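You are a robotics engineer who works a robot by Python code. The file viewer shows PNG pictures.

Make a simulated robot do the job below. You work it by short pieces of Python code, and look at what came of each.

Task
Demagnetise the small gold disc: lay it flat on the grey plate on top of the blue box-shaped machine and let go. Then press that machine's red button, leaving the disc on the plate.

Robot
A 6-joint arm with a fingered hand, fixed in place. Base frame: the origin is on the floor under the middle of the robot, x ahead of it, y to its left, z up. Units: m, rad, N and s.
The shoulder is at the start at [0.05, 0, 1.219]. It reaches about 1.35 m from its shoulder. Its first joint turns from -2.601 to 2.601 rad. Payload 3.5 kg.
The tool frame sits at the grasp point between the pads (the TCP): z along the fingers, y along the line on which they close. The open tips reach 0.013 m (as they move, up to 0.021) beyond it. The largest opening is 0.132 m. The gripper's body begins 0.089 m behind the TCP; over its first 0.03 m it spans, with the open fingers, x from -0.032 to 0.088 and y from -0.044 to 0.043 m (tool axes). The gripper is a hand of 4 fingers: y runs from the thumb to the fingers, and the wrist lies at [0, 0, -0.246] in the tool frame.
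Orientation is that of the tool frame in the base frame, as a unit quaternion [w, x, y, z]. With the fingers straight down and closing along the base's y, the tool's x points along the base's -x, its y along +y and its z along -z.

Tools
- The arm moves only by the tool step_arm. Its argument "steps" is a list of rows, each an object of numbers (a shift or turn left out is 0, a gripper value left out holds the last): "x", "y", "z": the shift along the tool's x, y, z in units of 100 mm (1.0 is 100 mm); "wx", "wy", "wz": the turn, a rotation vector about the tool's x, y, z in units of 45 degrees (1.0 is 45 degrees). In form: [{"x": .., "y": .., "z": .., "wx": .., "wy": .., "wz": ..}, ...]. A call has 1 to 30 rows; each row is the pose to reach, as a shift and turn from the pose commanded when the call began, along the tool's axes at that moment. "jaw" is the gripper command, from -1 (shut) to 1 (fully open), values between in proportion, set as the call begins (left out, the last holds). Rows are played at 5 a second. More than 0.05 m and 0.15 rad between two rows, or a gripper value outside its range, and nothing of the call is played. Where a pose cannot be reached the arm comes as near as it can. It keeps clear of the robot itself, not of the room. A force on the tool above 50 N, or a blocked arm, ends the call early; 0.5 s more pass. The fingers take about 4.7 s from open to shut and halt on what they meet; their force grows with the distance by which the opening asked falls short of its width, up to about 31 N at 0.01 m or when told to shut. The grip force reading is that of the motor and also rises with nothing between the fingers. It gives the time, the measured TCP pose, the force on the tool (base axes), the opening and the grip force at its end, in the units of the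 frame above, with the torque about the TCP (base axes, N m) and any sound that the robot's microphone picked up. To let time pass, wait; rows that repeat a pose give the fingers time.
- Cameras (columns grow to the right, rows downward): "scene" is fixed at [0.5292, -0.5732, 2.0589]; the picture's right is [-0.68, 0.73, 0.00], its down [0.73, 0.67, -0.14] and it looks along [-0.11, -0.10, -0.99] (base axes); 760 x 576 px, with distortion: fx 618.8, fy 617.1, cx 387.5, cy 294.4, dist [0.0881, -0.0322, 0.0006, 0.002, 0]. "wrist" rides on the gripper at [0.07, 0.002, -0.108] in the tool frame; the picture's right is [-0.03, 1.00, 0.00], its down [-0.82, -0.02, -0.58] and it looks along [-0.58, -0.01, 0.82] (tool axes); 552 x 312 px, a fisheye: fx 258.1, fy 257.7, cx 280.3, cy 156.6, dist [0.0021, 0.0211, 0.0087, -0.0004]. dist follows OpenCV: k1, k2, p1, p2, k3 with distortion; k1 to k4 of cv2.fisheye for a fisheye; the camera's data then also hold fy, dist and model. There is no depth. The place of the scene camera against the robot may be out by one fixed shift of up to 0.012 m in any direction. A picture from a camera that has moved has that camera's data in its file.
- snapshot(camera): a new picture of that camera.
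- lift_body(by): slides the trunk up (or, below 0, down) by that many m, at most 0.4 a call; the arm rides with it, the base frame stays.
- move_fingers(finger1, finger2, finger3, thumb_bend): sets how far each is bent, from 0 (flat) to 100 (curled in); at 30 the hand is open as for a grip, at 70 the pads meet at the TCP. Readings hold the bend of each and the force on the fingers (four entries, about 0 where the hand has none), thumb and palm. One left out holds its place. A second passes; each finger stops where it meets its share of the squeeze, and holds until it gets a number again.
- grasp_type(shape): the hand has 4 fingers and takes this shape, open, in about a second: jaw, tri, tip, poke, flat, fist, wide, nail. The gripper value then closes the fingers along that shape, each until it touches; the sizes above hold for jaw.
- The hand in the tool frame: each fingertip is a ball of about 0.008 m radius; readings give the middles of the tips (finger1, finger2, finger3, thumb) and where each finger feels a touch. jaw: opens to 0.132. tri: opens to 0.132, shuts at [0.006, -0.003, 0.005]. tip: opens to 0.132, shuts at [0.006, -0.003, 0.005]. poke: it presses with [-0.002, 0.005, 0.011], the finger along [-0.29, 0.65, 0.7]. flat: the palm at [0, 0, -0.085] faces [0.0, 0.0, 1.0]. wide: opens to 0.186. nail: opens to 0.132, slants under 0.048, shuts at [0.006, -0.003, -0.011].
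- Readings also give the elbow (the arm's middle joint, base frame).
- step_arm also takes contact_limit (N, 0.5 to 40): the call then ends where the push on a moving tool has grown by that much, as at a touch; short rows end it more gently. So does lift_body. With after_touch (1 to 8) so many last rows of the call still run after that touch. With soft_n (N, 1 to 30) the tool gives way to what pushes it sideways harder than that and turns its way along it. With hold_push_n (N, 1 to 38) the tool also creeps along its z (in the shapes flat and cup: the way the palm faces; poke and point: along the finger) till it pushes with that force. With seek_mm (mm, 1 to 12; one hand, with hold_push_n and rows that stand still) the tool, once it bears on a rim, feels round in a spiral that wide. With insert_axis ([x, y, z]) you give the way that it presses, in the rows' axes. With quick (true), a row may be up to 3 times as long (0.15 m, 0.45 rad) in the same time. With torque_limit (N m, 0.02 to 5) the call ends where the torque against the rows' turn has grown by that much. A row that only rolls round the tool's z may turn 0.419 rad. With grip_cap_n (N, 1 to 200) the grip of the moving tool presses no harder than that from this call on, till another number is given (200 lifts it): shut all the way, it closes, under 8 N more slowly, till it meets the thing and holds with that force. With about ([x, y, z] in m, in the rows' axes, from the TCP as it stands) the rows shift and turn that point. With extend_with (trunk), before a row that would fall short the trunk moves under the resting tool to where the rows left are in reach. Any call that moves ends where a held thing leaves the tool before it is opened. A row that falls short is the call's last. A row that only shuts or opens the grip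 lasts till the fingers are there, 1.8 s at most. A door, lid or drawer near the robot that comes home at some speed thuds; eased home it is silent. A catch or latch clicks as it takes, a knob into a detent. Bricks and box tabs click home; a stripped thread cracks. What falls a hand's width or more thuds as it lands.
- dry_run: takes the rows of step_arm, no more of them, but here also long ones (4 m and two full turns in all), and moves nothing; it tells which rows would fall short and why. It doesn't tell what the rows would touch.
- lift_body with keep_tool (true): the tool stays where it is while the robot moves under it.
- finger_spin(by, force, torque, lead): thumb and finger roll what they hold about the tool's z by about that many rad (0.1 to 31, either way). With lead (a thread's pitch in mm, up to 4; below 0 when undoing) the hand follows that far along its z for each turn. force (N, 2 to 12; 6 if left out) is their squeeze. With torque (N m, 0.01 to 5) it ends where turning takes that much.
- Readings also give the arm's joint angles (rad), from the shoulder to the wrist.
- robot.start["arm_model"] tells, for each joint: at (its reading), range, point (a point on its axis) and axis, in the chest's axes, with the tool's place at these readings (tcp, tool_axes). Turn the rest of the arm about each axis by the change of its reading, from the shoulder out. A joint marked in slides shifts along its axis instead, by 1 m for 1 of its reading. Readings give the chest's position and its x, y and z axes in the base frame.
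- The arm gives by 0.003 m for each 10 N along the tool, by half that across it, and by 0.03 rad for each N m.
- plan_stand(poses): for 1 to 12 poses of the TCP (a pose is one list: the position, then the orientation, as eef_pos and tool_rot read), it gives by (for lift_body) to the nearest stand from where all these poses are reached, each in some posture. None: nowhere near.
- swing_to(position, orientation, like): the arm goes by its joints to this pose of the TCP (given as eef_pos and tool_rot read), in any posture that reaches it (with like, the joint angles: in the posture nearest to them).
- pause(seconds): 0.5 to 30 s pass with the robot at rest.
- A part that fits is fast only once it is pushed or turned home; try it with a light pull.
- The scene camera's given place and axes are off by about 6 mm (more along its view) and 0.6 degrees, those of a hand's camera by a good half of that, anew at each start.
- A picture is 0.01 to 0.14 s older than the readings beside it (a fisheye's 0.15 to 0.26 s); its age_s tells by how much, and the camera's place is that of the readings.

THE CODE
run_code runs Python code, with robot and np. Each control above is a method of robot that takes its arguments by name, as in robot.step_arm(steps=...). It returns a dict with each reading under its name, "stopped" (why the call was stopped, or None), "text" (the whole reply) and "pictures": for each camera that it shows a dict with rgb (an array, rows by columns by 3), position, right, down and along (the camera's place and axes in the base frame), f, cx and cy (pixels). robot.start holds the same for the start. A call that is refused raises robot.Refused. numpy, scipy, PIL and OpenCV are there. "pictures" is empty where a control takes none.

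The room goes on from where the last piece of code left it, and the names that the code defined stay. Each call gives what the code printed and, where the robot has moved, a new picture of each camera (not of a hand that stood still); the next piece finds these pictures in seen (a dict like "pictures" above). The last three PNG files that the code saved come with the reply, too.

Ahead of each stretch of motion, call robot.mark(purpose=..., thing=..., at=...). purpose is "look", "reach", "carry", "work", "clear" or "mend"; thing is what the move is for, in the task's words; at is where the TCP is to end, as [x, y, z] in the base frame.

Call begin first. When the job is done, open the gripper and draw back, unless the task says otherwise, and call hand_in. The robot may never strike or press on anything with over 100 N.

Request:
begin()

```text
The code runs in /workdir/runs/start0.
time: 0.0
eef_pos: [0.7887, -0.0465, 0.972]
tool_rot: [0.0, 0.0, 1.0, 0.0]
force: [0.2, -0.6, 0.4]
wrist_torque: [-0.01, -0.01, -0.01]
finger_gap: 0.1321
finger_force: 0.1
shape: jaw
bend: [30.0, 30.0, 30.0, 30.0]
finger forces: [0.0, 0.0, 0.1, 0.1, 0.0, 0.0]
fingertips: [[0.0173, 0.0747, 0.005], [-0.0175, 0.0742, 0.0048], [-0.0185, -0.0743, 0.0054], [0.0183, -0.0741, 0.0044]]
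joint angles: [0.061, 0.0, 0.126, 0.134, 0.0, -1.571, -1.632]
elbow: [0.6898, -0.0388, 1.2169]
trunk travel left (down, up): [-0.884, 0.086]
chest position: [0.0012, 0.0001, 1.2195]
chest axes: [[1.0, 0.0, 0.0], [0.0, 1.0, 0.0], [0.0, 0.0, 1.0]]
at 0 s; pictures: scene, wrist
```

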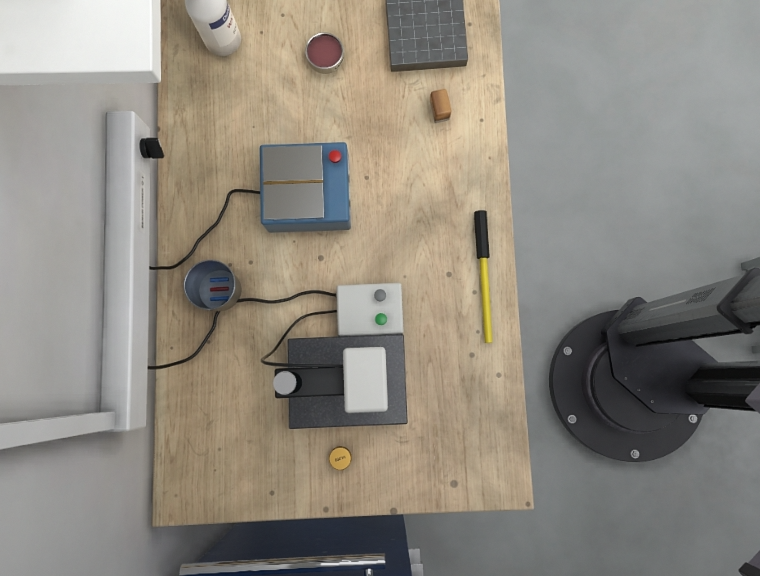

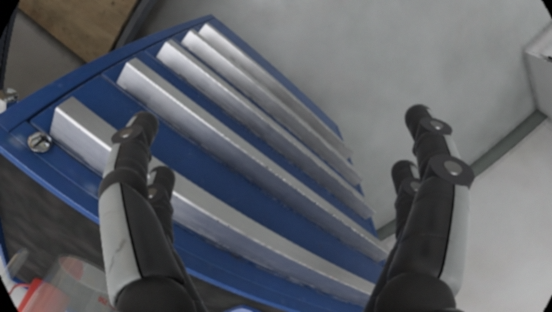

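```python
import cv2, json
from PIL import Image
s=robot.start
print(s.keys())
for k,v in s.items():
    if k not in('pictures','text'): print(k,v)
for c,p in s['pictures'].items():
    print(c,{k:v for k,v in p.items() if k!='rgb'})
im=s['pictures']['scene']['rgb']
Image.fromarray(im).resize((1520,1152),Image.LANCZOS).save('a.png')
Image.fromarray(im[420:500,300:380]).resize((800,800),Image.BICUBIC).save('b.png')
Image.fromarray(im[125:245,245:365]).resize((960,960),Image.BICUBIC).save('c.png')
```

```text
dict_keys(['stopped', 'text', 'time', 'eef_pos', 'tool_rot', 'force', 'wrist_torque', 'finger_gap', 'finger_force', 'shape', 'bend', 'finger forces', 'fingertips', 'joint angles', 'elbow', 'trunk travel left (down, up)', 'chest position', 'chest axes', 'pictures', 'arm_model'])
stopped None
time 0.0
eef_pos [0.7887, -0.0465, 0.972]
tool_rot [0.0, 0.0, 1.0, 0.0]
force [0.2, -0.6, 0.4]
wrist_torque [-0.01, -0.01, -0.01]
finger_gap 0.1321
finger_force 0.1
shape jaw
bend [30.0, 30.0, 30.0, 30.0]
finger forces [0.0, 0.0, 0.1, 0.1, 0.0, 0.0]
fingertips [[0.0173, 0.0747, 0.005], [-0.0175, 0.0742, 0.0048], [-0.0185, -0.0743, 0.0054], [0.0183, -0.0741, 0.0044]]
joint angles [0.061, 0.0, 0.126, 0.134, 0.0, -1.571, -1.632]
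elbow [0.6898, -0.0388, 1.2169]
trunk travel left (down, up) [-0.884, 0.086]
chest position [0.0012, 0.0001, 1.2195]
chest axes [[1.0, 0.0, 0.0], [0.0, 1.0, 0.0], [0.0, 0.0, 1.0]]
arm_model {'at': [0.06161, 0.0, 0.12566, 0.13474, 0.0, -1.5708, -1.63223], 'range': [[-2.56563, 2.56563], [0.0, 0.0], [0.0, 0.31416], [0.0, 0.31416], [-2.86234, 2.86234], [-2.00713, 2.00713], [-3.00197, 3.00197]], 'point': [[0.05, 0.0, -0.11], [0.05, 0.0, 0.0], [0.5347, -0.0299, 0.0], [0.6891, -0.0394, 0.0], [0.6891, -0.0394, 0.0], [0.7889, -0.0456, 0.0], [0.7889, -0.0456, -0.065]], 'axis': [[0.0, 0.0, -1.0], [0.0, 0.0, 0.0], [0.9981, -0.0616, 0.0], [0.9981, -0.0616, 0.0], [0.9981, -0.0616, 0.0], [-0.0616, -0.9981, 0.0], [0.0, 0.0, -1.0]], 'slides': [False, False, True, True, False, False, False], 'tcp': [0.7889, -0.0456, -0.2463], 'tool_axes': [[-1.0, 0.0001, 0.0], [0.0001, 1.0, 0.0], [0.0, 0.0, -1.0]]}
scene {'position': array([ 0.5292, -0.5732,  2.0589]), 'right': array([-0.6788,  0.7343,  0.    ]), 'down': array([ 0.7266,  0.6717, -0.1447]), 'along': array([-0.1062, -0.0982, -0.9895]), 'f': 618.8, 'cx': 387.5, 'cy': 294.4, 'fy': 617.1, 'dist': array([ 0.0881, -0.0322,  0.0006,  0.002 ,  0.    ]), 'model': 'radial', 'age_s': 0.113}
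wrist {'position': array([ 0.7194, -0.0441,  1.0804]), 'right': array([ 2.530e-02,  9.997e-01, -6.000e-04]), 'down': array([ 0.8159, -0.0203,  0.5779]), 'along': array([ 0.5777, -0.0151, -0.8161]), 'f': 258.1, 'cx': 280.3, 'cy': 156.6, 'fy': 257.7, 'dist': array([ 0.0021,  0.0211,  0.0087, -0.0004]), 'model': 'fisheye', 'age_s': 0.161}
at 0 s; pictures: a.png, b.png, c.png
```

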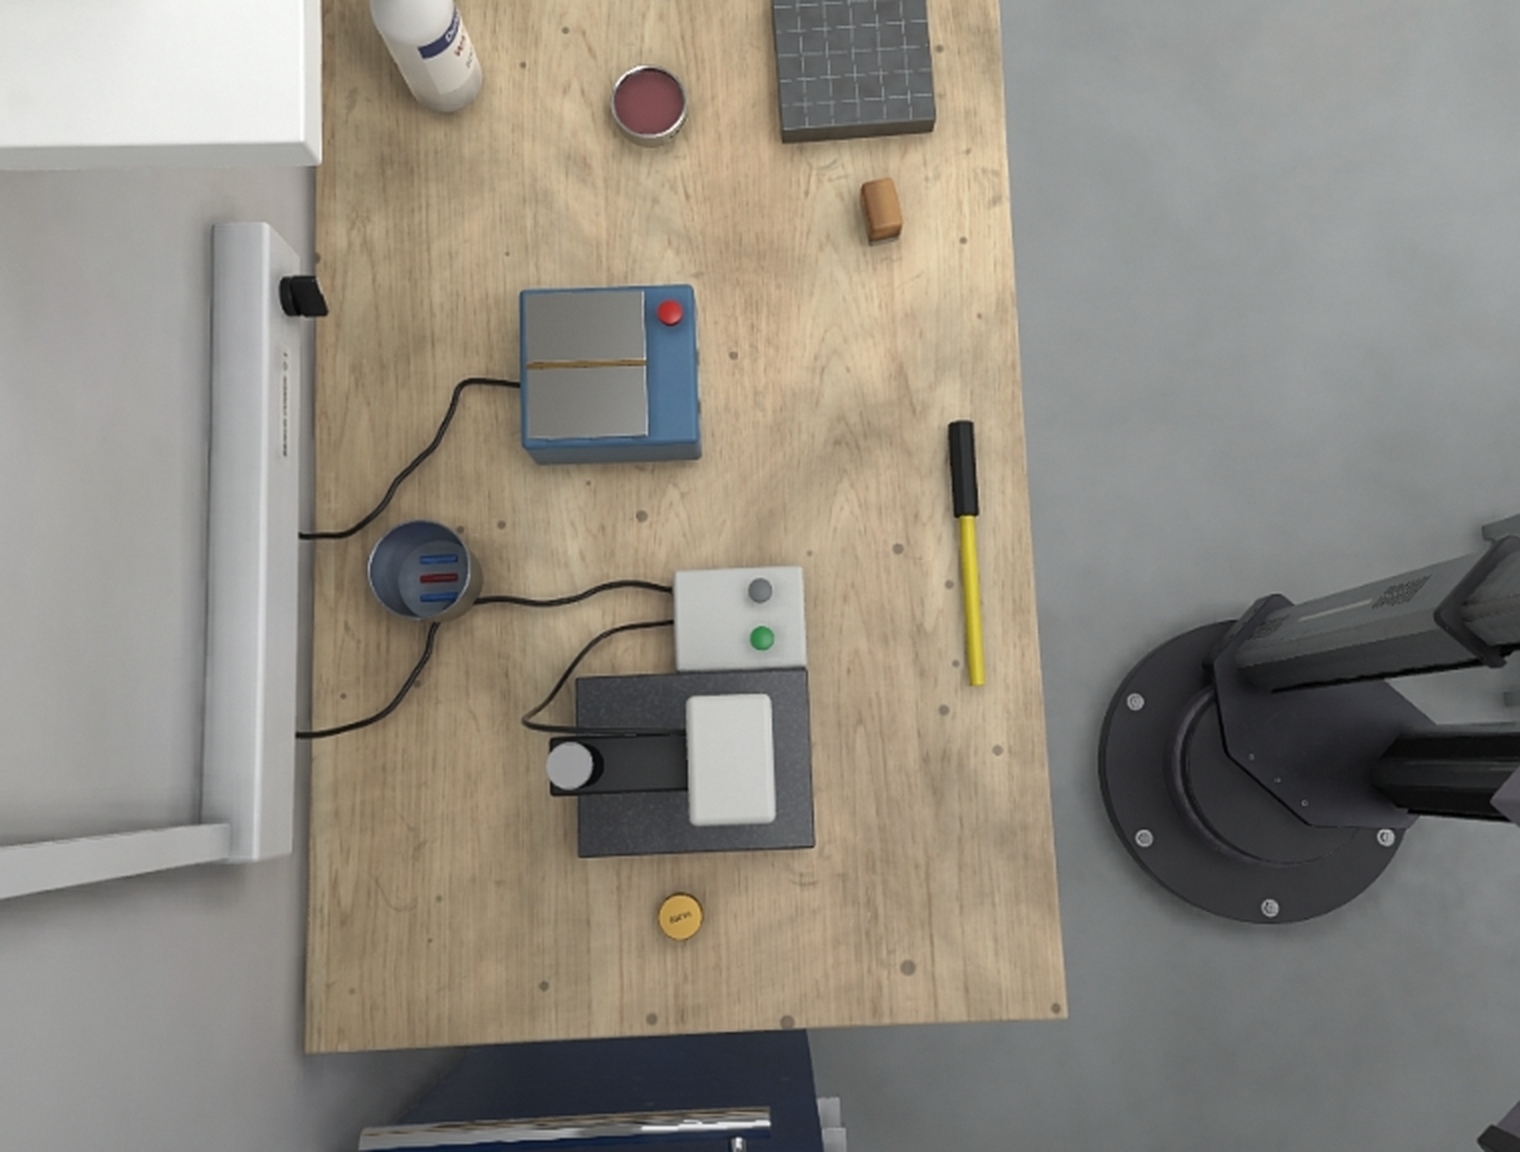

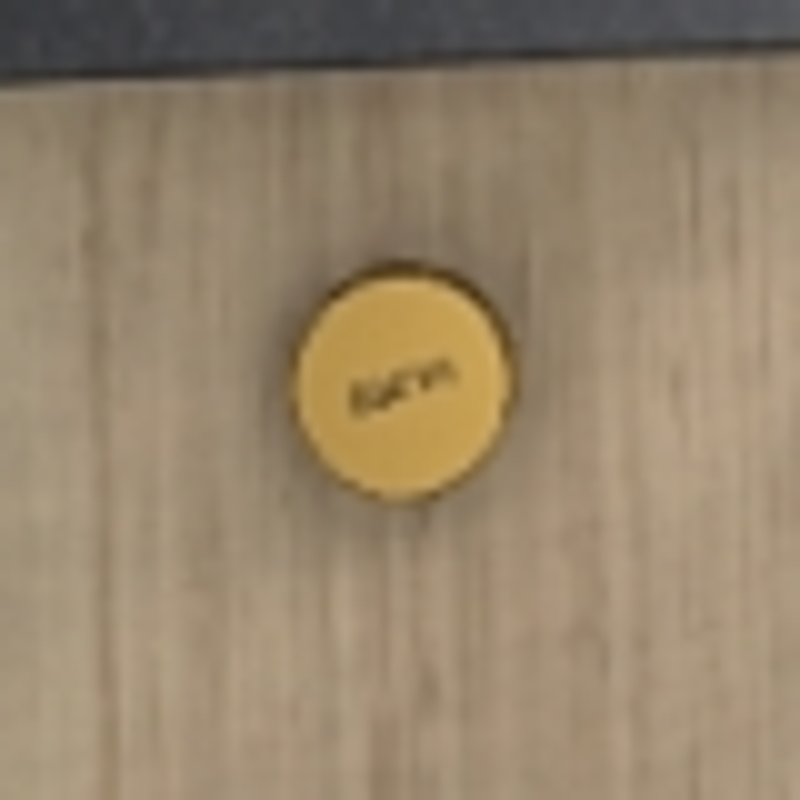

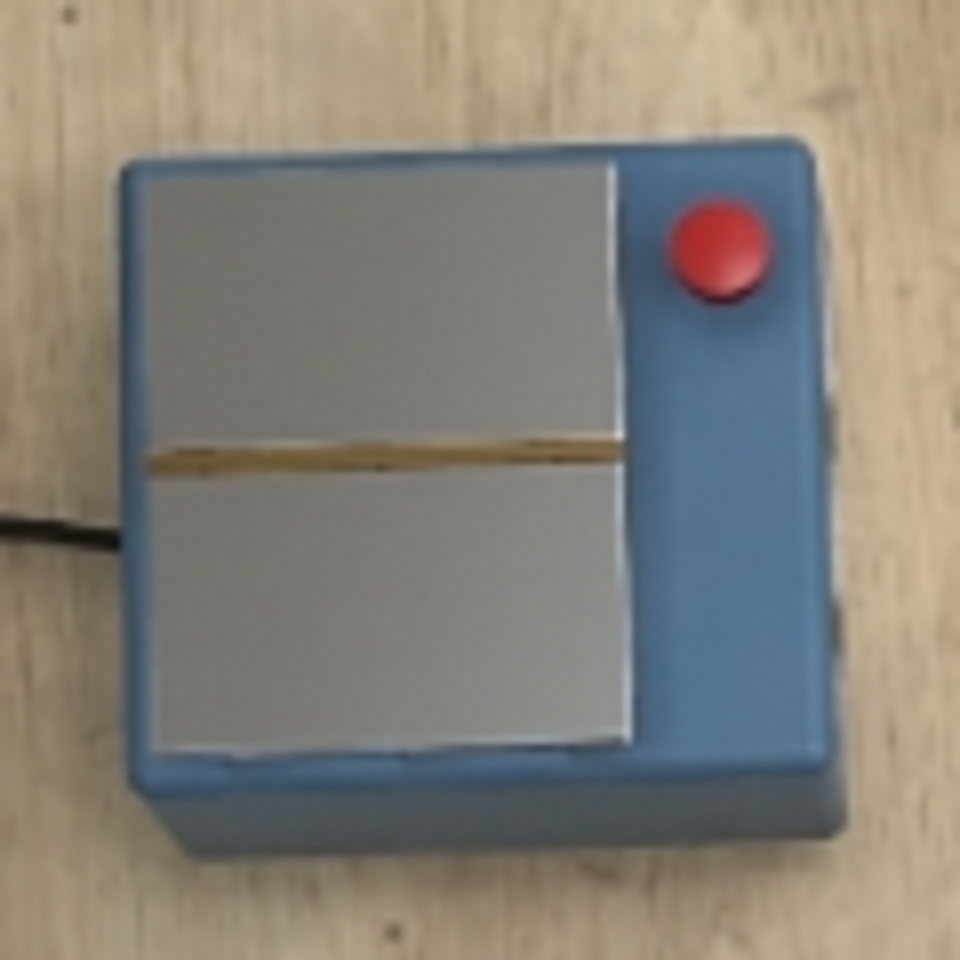

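```python
from scipy.spatial.transform import Rotation as R
def ray(p,u,v):
    K=np.array([[p['f'],0,p['cx']],[0,p['fy'],p['cy']],[0,0,1.]])
    pt=np.array([[[u,v]]],float)
    if p['model']=='fisheye':
        xd=np.array([(u-p['cx'])/p['f'],(v-p['cy'])/p['fy']]); td=np.linalg.norm(xd); k=p['dist']; t=td
        for i in range(30):
            f=t*(1+k[0]*t**2+k[1]*t**4+k[2]*t**6+k[3]*t**8)-td
            t-=f/(1+3*k[0]*t**2+5*k[1]*t**4+7*k[2]*t**6+9*k[3]*t**8)
        c=np.r_[xd/max(td,1e-9)*np.sin(t),np.cos(t)]
    else:
        c=np.r_[cv2.undistortPoints(pt,K,np.array(p['dist']))[0,0],1]
    d=c[0]*p['right']+c[1]*p['down']+c[2]*p['along']
    return np.array(p['position']),d/np.linalg.norm(d)
def onz(p,u,v,z):
    o,d=ray(p,u,v); return o+d*(z-o[2])/d[2]
def proj(p,X):
    X=np.atleast_2d(X)-p['position']
    c=np.stack([X@p['right'],X@p['down'],X@p['along']],1)
    if p['model']=='fisheye':
        r=np.hypot(c[:,0],c[:,1]); t=np.arctan2(r,c[:,2]);k=p['dist']
        td=t*(1+k[0]*t**2+k[1]*t**4+k[2]*t**6+k[3]*t**8)
        return np.stack([p['cx']+p['f']*td*c[:,0]/r,p['cy']+p['fy']*td*c[:,1]/r],1)
    K=np.array([[p['f'],0,p['cx']],[0,p['fy'],p['cy']],[0,0,1.]])
    return cv2.projectPoints(c,np.zeros(3),np.zeros(3),K,np.array(p['dist']))[0][:,0]
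def tri(rays):
    A=np.zeros((3,3));b=np.zeros(3)
    for o,d in rays:
        M=np.eye(3)-np.outer(d,d);A+=M;b+=M@o
    X=np.linalg.solve(A,b)
    return X,[float(np.linalg.norm(np.cross(X-o,d))) for o,d in rays]
np.set_printoptions(precision=4,suppress=True)
S0=s['pictures']['scene'];W0=s['pictures']['wrist']
Image.fromarray(W0['rgb']).resize((1656,936),Image.BICUBIC).save('a.png')
print(proj(S0,[0,0,0.0]))
for z in (0.7,0.75,0.8,0.85,0.9):
    print(z,'disc',onz(S0,340,458,z),'corner',onz(S0,533.5,508.5,z),onz(S0,153,526,z),'plate',onz(S0,293,182,z+.07))
    print(proj(W0,[onz(S0,533.5,508.5,z),onz(S0,403,514,z),onz(S0,525,400,z)]))
```

```text
[[628.3692 386.2709]]
0.7 disc [ 0.7104 -0.5433  0.7   ] corner [ 0.5089 -0.1787  0.7   ] [ 1.0678 -0.7353  0.7   ] plate [ 0.3489 -1.0172  0.77  ]
[[ 175.4678 -134.8231]
 [  82.6984   18.9714]
 [  71.6567 -200.1938]]
0.75 disc [ 0.7037 -0.5444  0.75  ] corner [ 0.5097 -0.1932  0.75  ] [ 1.048  -0.7293  0.75  ] plate [ 0.3559 -1.      0.82  ]
[[ 149.0337 -148.6057]
 [  58.0428   21.2691]
 [  41.3811 -213.9702]]
0.8 disc [ 0.6971 -0.5455  0.8   ] corner [ 0.5104 -0.2077  0.8   ] [ 1.0282 -0.7233  0.8   ] plate [ 0.3629 -0.9828  0.87  ]
[[ 115.1988 -165.1124]
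 [  29.0313   24.621 ]
 [   4.5047 -229.6887]]
0.85 disc [ 0.6904 -0.5466  0.85  ] corner [ 0.5112 -0.2222  0.85  ] [ 1.0083 -0.7174  0.85  ] plate [ 0.3699 -0.9656  0.92  ]
[[  70.9345 -185.0323]
 [  -5.3578   29.3954]
 [ -40.8454 -247.4645]]
0.9 disc [ 0.6837 -0.5477  0.9   ] corner [ 0.5119 -0.2368  0.9   ] [ 0.9885 -0.7114  0.9   ] plate [ 0.3769 -0.9483  0.97  ]
[[  11.7456 -209.0257]
 [ -46.4637   36.0849]
 [ -96.9974 -267.1434]]
at 0 s; pictures: a.png
```

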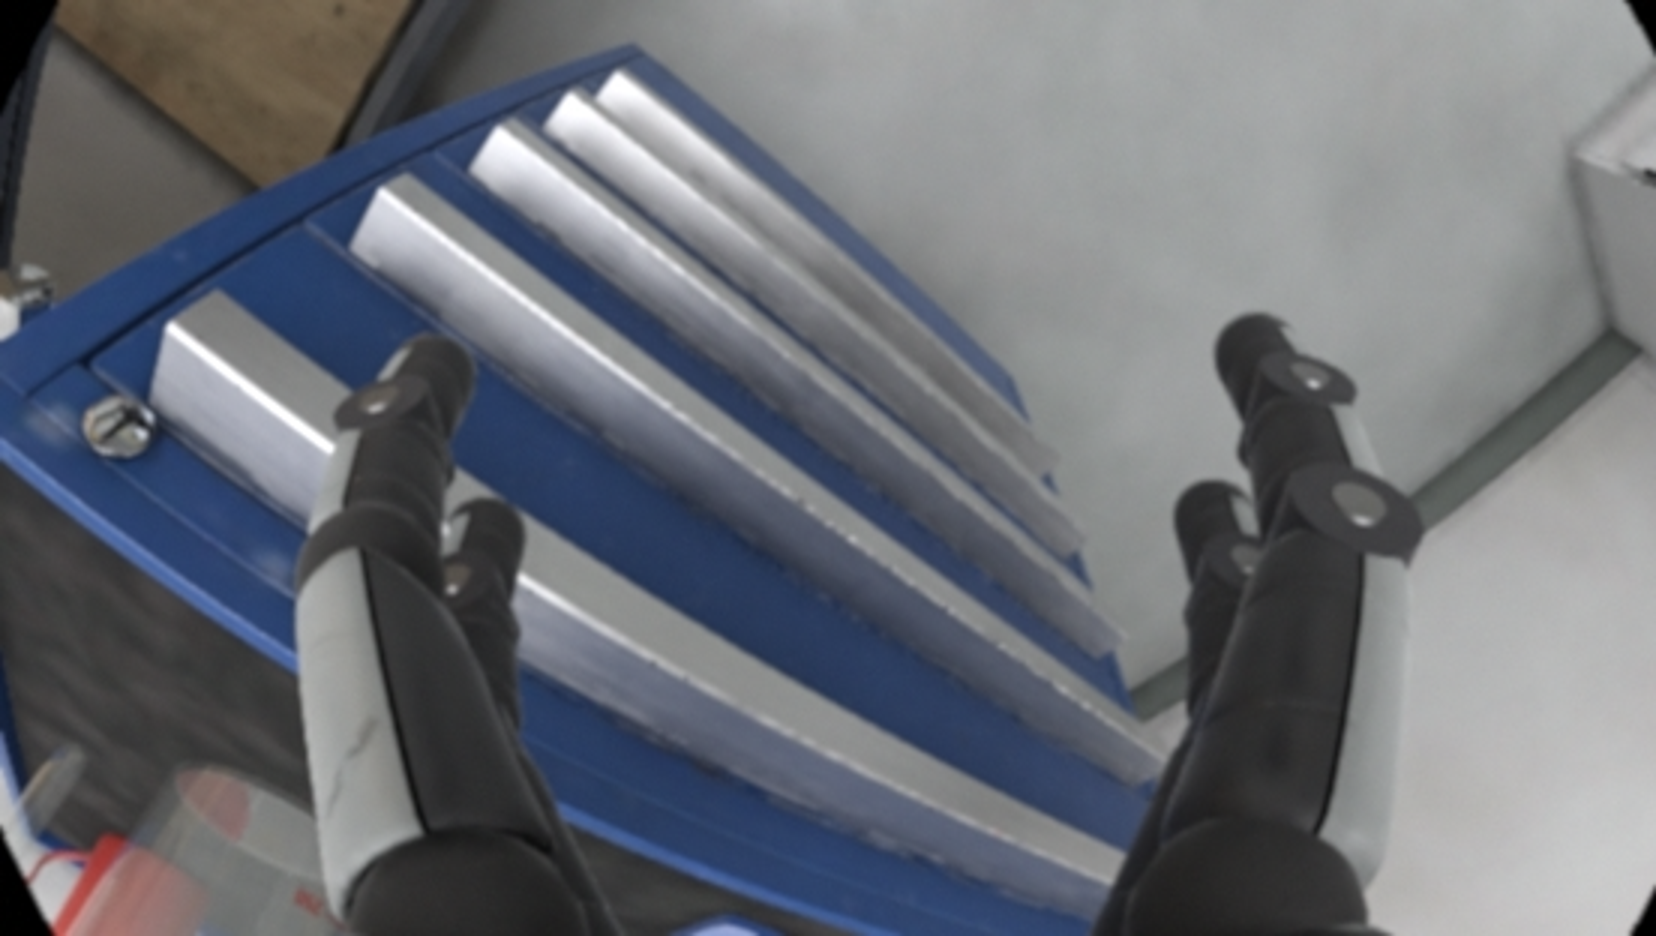

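```python
def dline(P,a,b):
    d=(b-a)[:2];d/=np.linalg.norm(d);return (P-a)[0]*d[1]-(P-a)[1]*d[0]
for z in (0.6,0.65,0.7,0.72,0.75,0.8):
    a,b,c=onz(S0,533.5,508.5,z),onz(S0,153,526,z),onz(S0,157,200,z)
    print(z,[round(dline(onz(W0,u/3,v/3,z),a,b),4) for u,v in((412,5),(332,150))],[round(dline(onz(W0,u/3,v/3,z),b,c),4) for u,v in((58,28),(255,187))])
# cabinet
print('lock',tri([ray(S0,369.5,572),ray(W0,118/3,427/3)]))
print('handle end',tri([ray(S0,384.5,555),ray(W0,218/3,292/3)]))
for z in (0,0.1): print(onz(W0,635/3,45/3,z),onz(W0,1015/3,378/3,z))
Image.fromarray(im[480:576,160:460]).resize((1500,480),Image.BICUBIC).save('b.png')
Image.fromarray(im[270:450,250:430]).resize((1080,1080),Image.BICUBIC).save('c.png')
```

```text
0.6 [np.float64(-0.0152), np.float64(-0.0144)] [np.float64(0.4137), np.float64(0.4125)]
0.65 [np.float64(-0.0468), np.float64(-0.046)] [np.float64(0.4325), np.float64(0.4314)]
0.7 [np.float64(-0.0783), np.float64(-0.0777)] [np.float64(0.4512), np.float64(0.4503)]
0.72 [np.float64(-0.0909), np.float64(-0.0903)] [np.float64(0.4587), np.float64(0.4578)]
0.75 [np.float64(-0.1098), np.float64(-0.1093)] [np.float64(0.47), np.float64(0.4691)]
0.8 [np.float64(-0.1413), np.float64(-0.1409)] [np.float64(0.4887), np.float64(0.488)]
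lock (array([ 0.8165, -0.3672,  0.8662]), [0.021155377782893916, 0.02115537778289386])
handle end (array([ 0.7912, -0.3553,  0.7856]), [0.019604034540121416, 0.019604034540121402])
[ 0.7735 -0.3242  0.    ] [1.31   0.2205 0.    ]
[ 0.7685 -0.2983  0.1   ] [1.2553 0.196  0.1   ]
at 0 s; pictures: b.png, c.png
```

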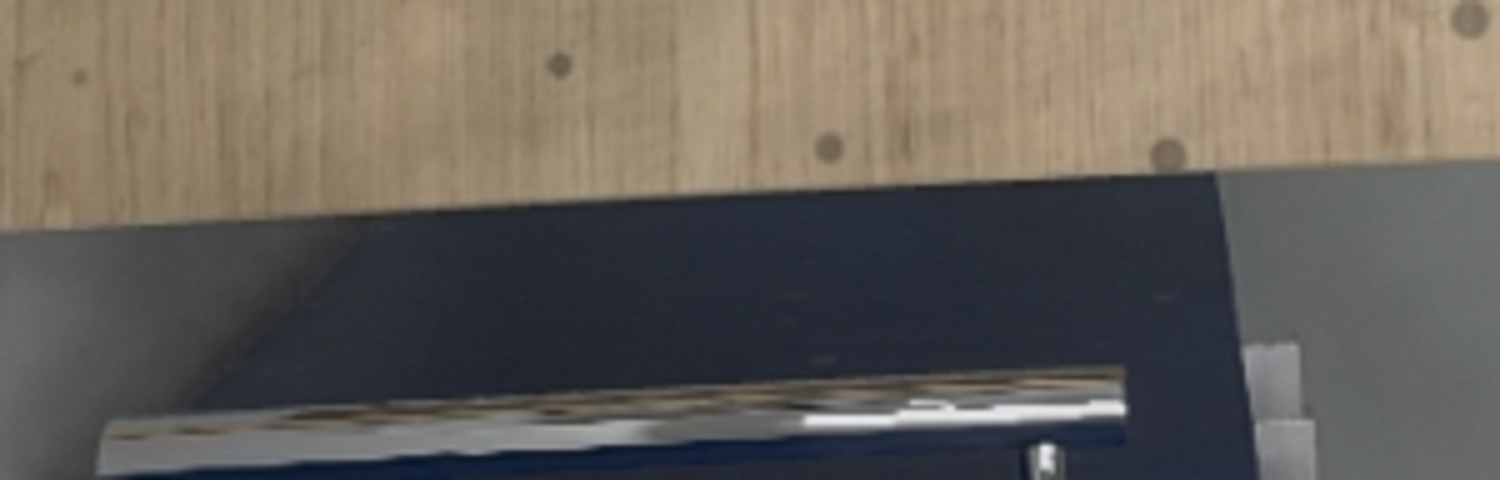

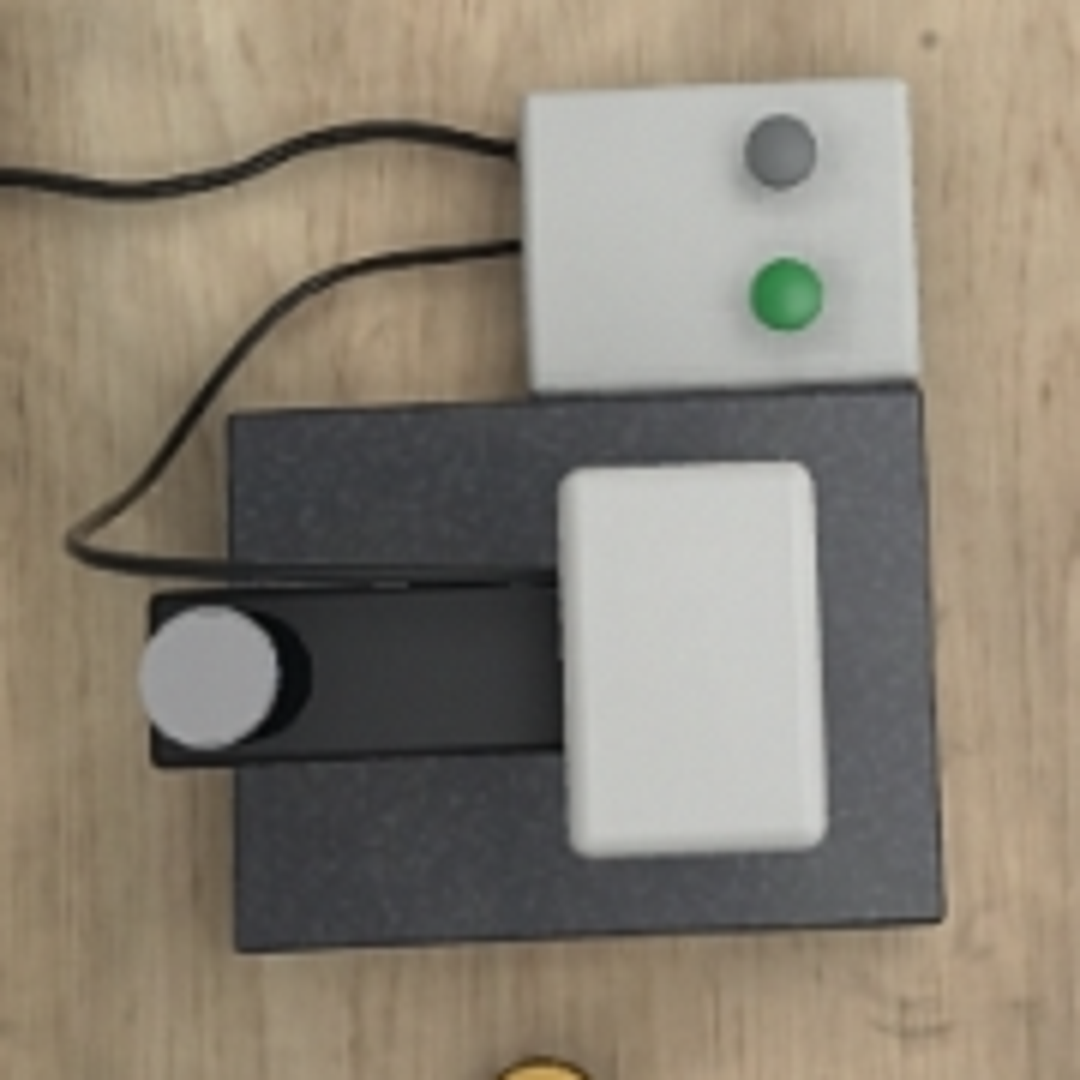

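```python
for z in (0.75,0.8,0.85,0.9,0.95):
    a,b=onz(S0,533.5,508.5,z),onz(S0,153,526,z)
    print(z,[[round(float(dline(onz(W0,u/3,v/3,z-dz),a,b)),3) for u,v in((55,30),(12,255))] for dz in (0.04,0.08,0.12)])
print('post',tri([ray(S0,369.5,572),ray(W0,35/3,285/3)]))
print('bar end',tri([ray(S0,384.5,561),ray(W0,5/3,315/3)]))
def flat(r):
    o,d=r;d=d*[1,1,0];return o*[1,1,0],d/np.linalg.norm(d)
E,_=tri([flat(ray(S0,411,575)),flat(ray(W0,300/3,170/3))]);print(E)
o,d=ray(W0,0,400/3);print(o+d*np.linalg.norm((E-o)[:2])/np.linalg.norm(d[:2]))
Image.fromarray(W0['rgb'][:160,:160]).resize((960,960),Image.BICUBIC).point(lambda x:255*(x/255)**0.6).save('a.png')
print(robot.dry_run(steps=[{'x':1.0,'y':-3,'z':-0.8}])['text'])
print(robot.dry_run(steps=[{'x':1.0,'y':-5,'z':1.2}])['text'])
```

```text
0.75 [[0.128, 0.131], [0.17, 0.173], [0.211, 0.214]]
0.8 [[0.067, 0.069], [0.108, 0.111], [0.149, 0.153]]
0.85 [[0.006, 0.008], [0.047, 0.049], [0.088, 0.091]]
0.9 [[-0.056, -0.054], [-0.014, -0.012], [0.027, 0.029]]
0.95 [[-0.117, -0.116], [-0.076, -0.074], [-0.035, -0.033]]
post (array([ 0.7794, -0.374 ,  0.875 ]), [0.013484982985216555, 0.013484982985216378])
bar end (array([ 0.7641, -0.3689,  0.893 ]), [0.0058448198549849815, 0.005844819854984823])
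[ 0.7636 -0.2956  0.    ]
[ 0.7787 -0.2925  0.9525]
would fall short: row 1 (row 1: the arm can't take that pose from this posture; short by 0.322 m and 0.0 rad; no clear posture reaches the last pose from here; with extend_with the robot looks for a place from which the rows are in reach)
fingertips at the last pose, as now bent (base frame): [[0.671, -0.272, 1.048], [0.707, -0.272, 1.048], [0.707, -0.42, 1.048], [0.671, -0.42, 1.048]]
would fall short: row 1 (row 1: the arm can't take that pose from this posture; short by 0.518 m and 0.0 rad; no clear posture reaches the last pose from here; with extend_with the robot looks for a place from which the rows are in reach)
fingertips at the last pose, as now bent (base frame): [[0.671, -0.472, 0.848], [0.707, -0.472, 0.848], [0.707, -0.62, 0.848], [0.671, -0.62, 0.848]]
at 0 s; pictures: scene, wrist, a.png
```

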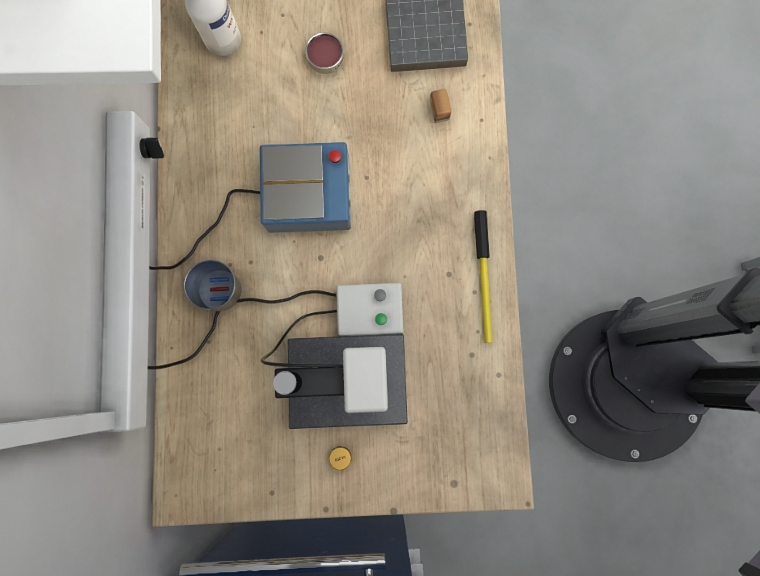

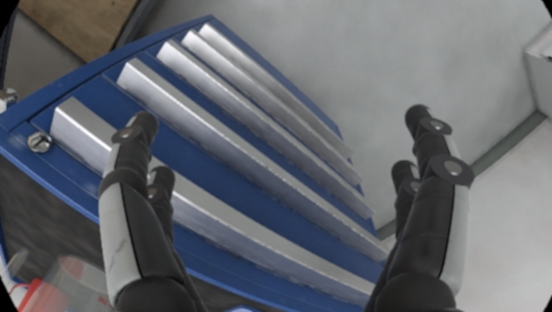

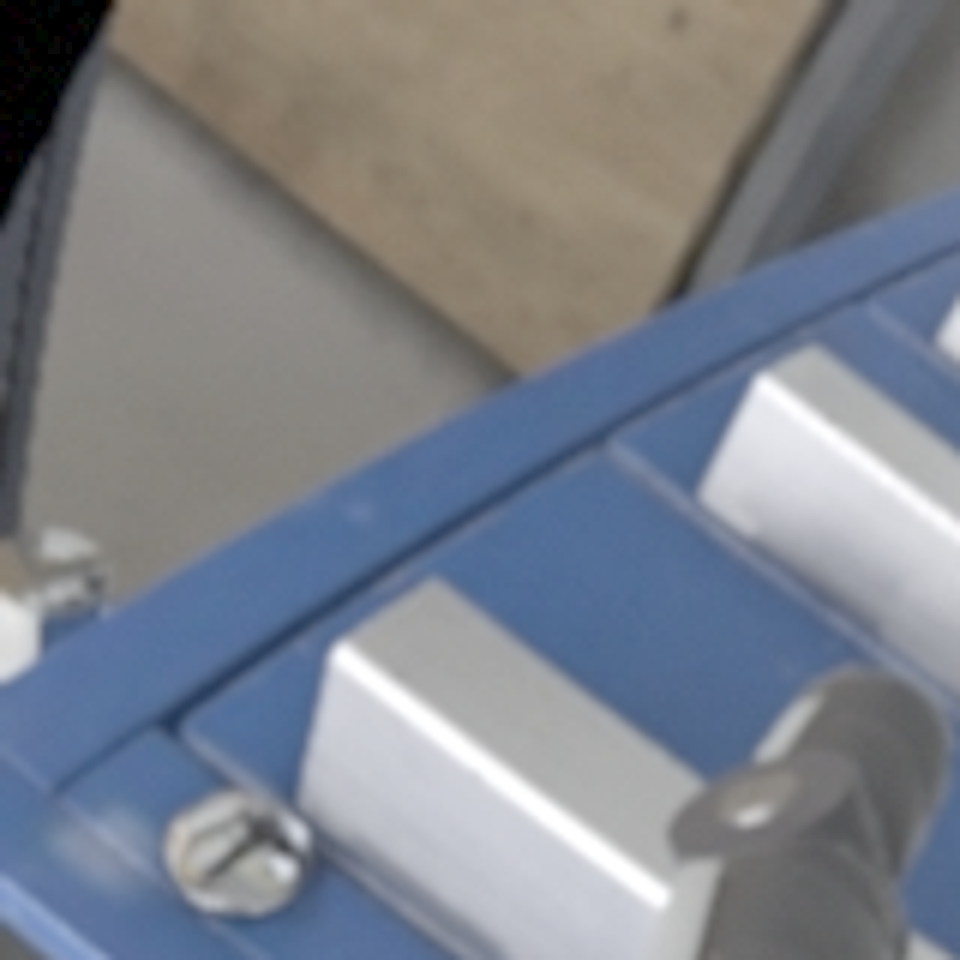

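```python
for z in (0,-0.1,-0.3,-0.5,-0.7,0.1,0.3,0.5,0.7,1.0):
    print(z,robot.dry_run(steps=[{'x':1.0,'y':-3,'z':z}])['text'].split('\n')[0])
print(robot.plan_stand(poses=[[0.69,-0.546,0.87,0,0,1,0]])['text'])
print(robot.plan_stand(poses=[[0.37,-0.966,0.97,0,0,1,0]])['text'])
```

```text
0 every row is in reach
-0.1 would fall short: row 1 (row 1: the arm can't take that pose from this posture; short by 0.26 m and 0.0 rad; no clear posture reaches the last pose from here; with extend_with the robot looks for a place from which the rows are in reach)
-0.3 would fall short: row 1 (row 1: the arm can't take that pose from this posture; short by 0.295 m and 0.0 rad; no clear posture reaches the last pose from here; with extend_with the robot looks for a place from which the rows are in reach)
-0.5 would fall short: row 1 (row 1: the arm can't take that pose from this posture; short by 0.309 m and 0.0 rad; the last pose is in reach with the trunk moved by 0.05 m; with extend_with the robot looks for a place from which the rows are in reach)
-0.7 would fall short: row 1 (row 1: the arm can't take that pose from this posture; short by 0.319 m and 0.0 rad; no clear posture reaches the last pose from here; with extend_with the robot looks for a place from which the rows are in reach)
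0.1 would fall short: row 1 (row 1: the arm can't take that pose from this posture; short by 0.226 m and 0.0 rad; no clear posture reaches the last pose from here; with extend_with the robot looks for a place from which the rows are in reach)
0.3 would fall short: row 1 (row 1: the arm can't take that pose from this posture; short by 0.295 m and 0.0 rad; no clear posture reaches the last pose from here; with extend_with the robot looks for a place from which the rows are in reach)
0.5 would fall short: row 1 (row 1: the arm can't take that pose from this posture; short by 0.309 m and 0.0 rad; the last pose is in reach with the trunk moved by -0.05 m; with extend_with the robot looks for a place from which the rows are in reach)
0.7 would fall short: row 1 (row 1: the arm can't take that pose from this posture; short by 0.313 m and 0.0 rad; no clear posture reaches the last pose from here; with extend_with the robot looks for a place from which the rows are in reach)
1.0 would fall short: row 1 (row 1: the arm can't take that pose from this posture; short by 0.328 m and 0.0 rad; the last pose is in reach with the trunk moved by -0.1 m; with extend_with the robot looks for a place from which the rows are in reach)
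by: None
by: None
at 0 s; pictures: scene, wrist
```

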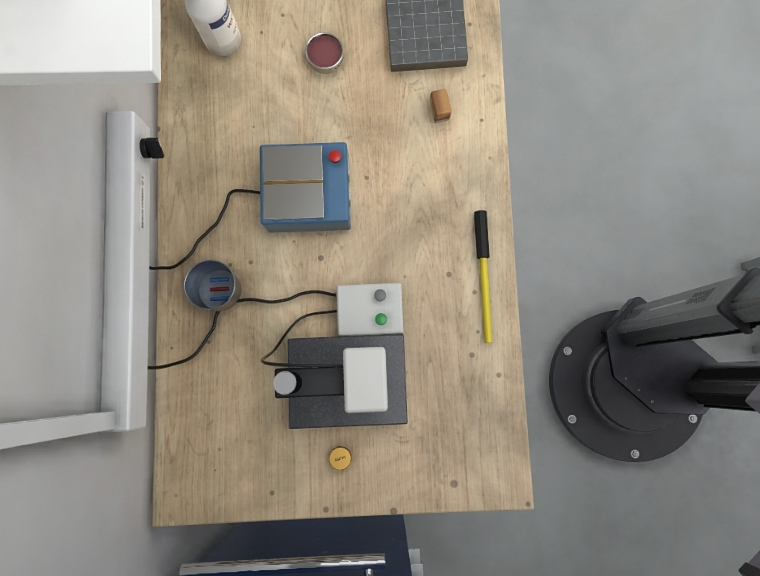

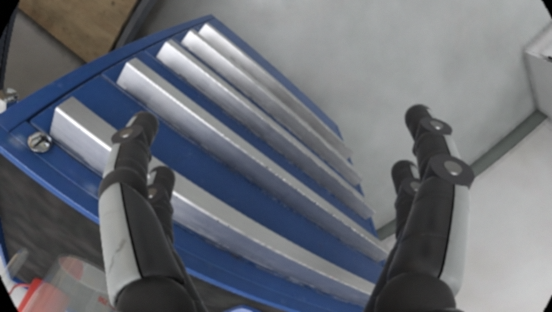

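```python
def Rq(q): return R.from_quat([q[1],q[2],q[3],q[0]])
def Ryaw(a):
    a=np.radians(a);x=np.array([np.cos(a),np.sin(a),0]);z=np.array([0,0,-1.]);return R.from_matrix(np.stack([x,np.cross(z,x),z],1))
def rows_for(P,Rs,p0,R0):
    out=[]
    for p,r in zip(P,Rs):
        d=R0.inv().apply(np.array(p)-p0)*10; w=(R0.inv()*r).as_rotvec()/(np.pi/4)
        out.append(dict(zip(('x','y','z','wx','wy','wz'),[round(float(v),5) for v in np.r_[d,w]])))
    return out
def bez(C,t):
    C=[np.array(c,float) for c in C]
    while len(C)>1: C=[(1-t)*a+t*b for a,b in zip(C[:-1],C[1:])]
    return C[0]
def ease(n):
    t=np.arange(1,n+1)/n; return 0.5*t+0.5*(3*t*t-2*t**3)
def show(r):
    print(r['text'])
def jaw(g): return g/0.132*2-1
print(onz(W0,70,268,.96),onz(W0,15,262,.96))
robot.mark(purpose='reach',thing='small gold disc',at=[0.67,-0.47,1.047])
r=robot.lift_body(by=0.075);show(r)
cp=np.array([0.7889,-0.0456,r['eef_pos'][2]]);cR=Ryaw(180);z=cp[2]
T=ease(21)
P=[bez([cp,[0.62,-0.17,z],[0.61,-0.34,z],[0.67,-0.47,z]],t) for t in T];Rs=[Ryaw(180-135*t) for t in T]
rows=rows_for(P,Rs,cp,cR)
d=robot.dry_run(steps=rows);print(d['text'])
if d['text'].startswith('every'):
    r=robot.step_arm(steps=rows,jaw=jaw(0.064));show(r);cp=P[-1];cR=Rs[-1]
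```

```text
[ 0.9838 -0.3376  0.96  ] [ 1.0199 -0.5173  0.96  ]
time: 1.4
eef_pos: [0.7888, -0.0455, 1.0469]
tool_rot: [0.0, 0.0, 1.0, 0.0]
force: [0.4, 0.1, 0.2]
wrist_torque: [0.02, 0.01, 0.02]
finger_gap: 0.1321
finger_force: 0.1
shape: jaw
bend: [30.0, 30.0, 30.0, 30.0]
finger forces: [0.0, 0.0, 0.1, 0.0, 0.0, 0.0]
fingertips: [[0.0173, 0.0747, 0.005], [-0.0175, 0.0742, 0.0048], [-0.0185, -0.0743, 0.0054], [0.0183, -0.0741, 0.0044]]
joint angles: [0.063, 0.0, 0.126, 0.134, 0.0, -1.571, -1.632]
elbow: [0.6898, -0.0422, 1.2938]
trunk travel left (down, up): [-0.959, 0.011]
chest position: [0.0001, 0.0007, 1.2934]
chest axes: [[1.0, 0.0, -0.0001], [0.0, 1.0, 0.0], [0.0001, 0.0, 1.0]]
every row is in reach
fingertips at the last pose, as now bent (base frame): [[0.735, -0.51, 1.043], [0.71, -0.535, 1.043], [0.605, -0.43, 1.043], [0.63, -0.405, 1.043]]
time: 6.0
eef_pos: [0.6703, -0.4696, 1.0476]
tool_rot: [-0.003, 0.923, 0.385, 0.0]
force: [-0.4, -0.7, -0.1]
wrist_torque: [0.0, -0.01, 0.01]
finger_gap: 0.0634
finger_force: 0.1
shape: jaw
bend: [51.0, 51.0, 51.0, 50.0]
finger forces: [0.0, 0.0, 0.0, 0.0, 0.1, 0.0]
fingertips: [[0.0179, 0.0389, 0.0043], [-0.0179, 0.0386, 0.0054], [-0.0183, -0.0404, 0.0048], [0.0182, -0.0397, 0.0051]]
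joint angles: [0.649, 0.0, 0.147, 0.154, 0.002, -1.574, 0.133]
elbow: [0.5893, -0.4112, 1.2958]
joints allow a turn about the tool's z of: [2.793, -3.142]
trunk travel left (down, up): [-0.959, 0.011]
chest position: [0.0001, 0.0006, 1.2934]
chest axes: [[1.0, 0.0, -0.0001], [0.0, 1.0, 0.0001], [0.0001, -0.0001, 1.0]]
at 6 s; pictures: scene, wrist
```

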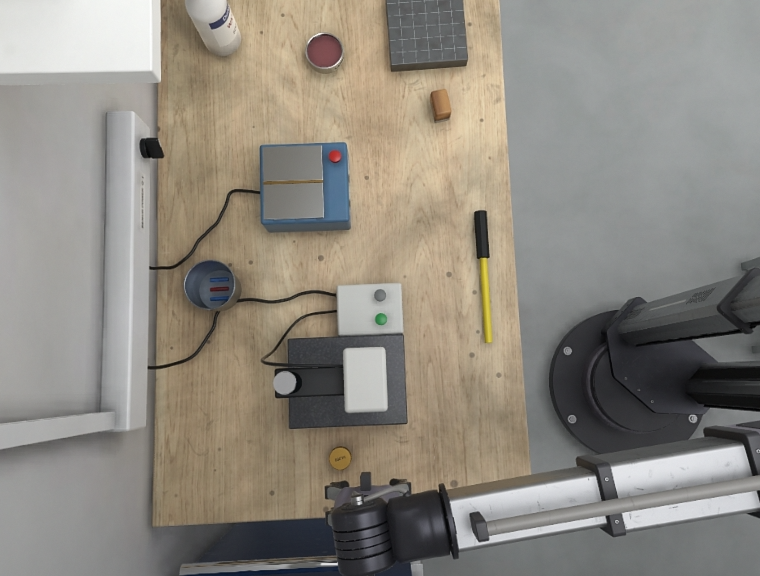

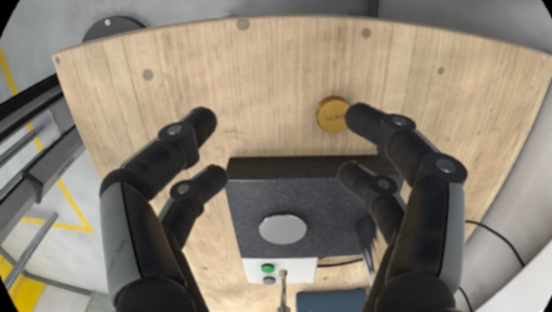

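```python
W1=seen['wrist'];S1=seen['scene']
print({k:v for k,v in W1.items() if k!='rgb'})
def cen(p,u,v,rad):
    g=p['rgb'].astype(float)[:,:,0]
    for it in range(3):
        yy,xx=np.mgrid[:g.shape[0],:g.shape[1]];dd=np.hypot(xx-u,yy-v)
        bg=np.median(g[(dd>rad)&(dd<rad+2)]);m=dd<=rad
        w=np.clip(bg-g,0,None)*m;w=np.clip(w-0.35*w.max(),0,None)
        u,v=(w*xx).sum()/w.sum(),(w*yy).sum()/w.sum()
    return u,v
KS=[cen(S0,*a) for a in((454,484,6),(326,509.5,5),(272,493,4))]+[(393.5,511),(528,504)]
K1=[cen(W1,*a) for a in((147.5,74.5,8),(366,33,7),(441,70.5,5))]+[(243,24),(57,60)]
for a,b in zip(KS,K1): print(np.array(a),np.array(b),tri([ray(S0,*a),ray(W1,*b)]))
for z in (0.84,0.85,0.86,0.87,0.88):
    A=np.array([onz(S0,*a,z) for a in KS]);B=np.array([onz(W1,*a,z) for a in K1])
    print(z,np.linalg.norm(A[0]-A[2]),np.linalg.norm(B[0]-B[2]),(B-A)[:,:2].ravel())
Image.fromarray(W1['rgb']).resize((1656,936),Image.BICUBIC).save('a.png')
Image.fromarray(W1['rgb'][80:150,300:370]).resize((840,840),Image.BICUBIC).save('b.png')
```

```text
{'position': array([ 0.7197, -0.4219,  1.157 ]), 'right': array([ 0.6904, -0.7235, -0.0051]), 'down': array([-0.5896, -0.5667,  0.5756]), 'along': array([-0.4193, -0.3943, -0.8178]), 'f': 258.1, 'cx': 280.3, 'cy': 156.6, 'fy': 257.7, 'dist': array([ 0.0021,  0.0211,  0.0087, -0.0004]), 'model': 'fisheye', 'age_s': 0.183}
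[453.6955 483.3223] [147.2505  74.6106] (array([ 0.5762, -0.3687,  0.9165]), [0.0020271978207091756, 0.0020271978207092455])
[325.4872 509.1798] [365.7909  32.7097] (array([ 0.7608, -0.5053,  0.8964]), [0.004820680632749087, 0.004820680632748982])
[271.5031 492.5765] [440.442   70.2827] (array([ 0.8063, -0.5975,  0.8949]), [0.004533064649920216, 0.00453306464992009])
[393.5 511. ] [243  24] (array([ 0.681 , -0.4157,  0.9239]), [0.002710491087474354, 0.002710491087474334])
[528 504] [57 60] (array([ 0.5131, -0.2522,  0.9139]), [0.00038651858029225004, 0.00038651858029229374])
0.84 0.34371785964984236 0.40530326911031156 [-0.0486  0.0081 -0.0133 -0.0192 -0.0055 -0.0358 -0.0272 -0.0031 -0.0615
  0.0318]
0.85 0.34089795760988945 0.3925176770248128 [-0.0423  0.0076 -0.0126 -0.0155 -0.0062 -0.0293 -0.0242 -0.0021 -0.0531
  0.0276]
0.86 0.3380780555699367 0.379732084939314 [-0.0359  0.0071 -0.012  -0.0118 -0.0069 -0.0228 -0.0211 -0.0011 -0.0448
  0.0234]
0.87 0.33525815352998395 0.36694649285381525 [-0.0295  0.0066 -0.0113 -0.008  -0.0076 -0.0164 -0.0181 -0.0002 -0.0364
  0.0192]
0.88 0.3324382514900312 0.35416090076831636 [-0.0231  0.006  -0.0107 -0.0043 -0.0083 -0.0099 -0.015   0.0008 -0.0281
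  0.015 ]
at 6 s; pictures: a.png, b.png
```

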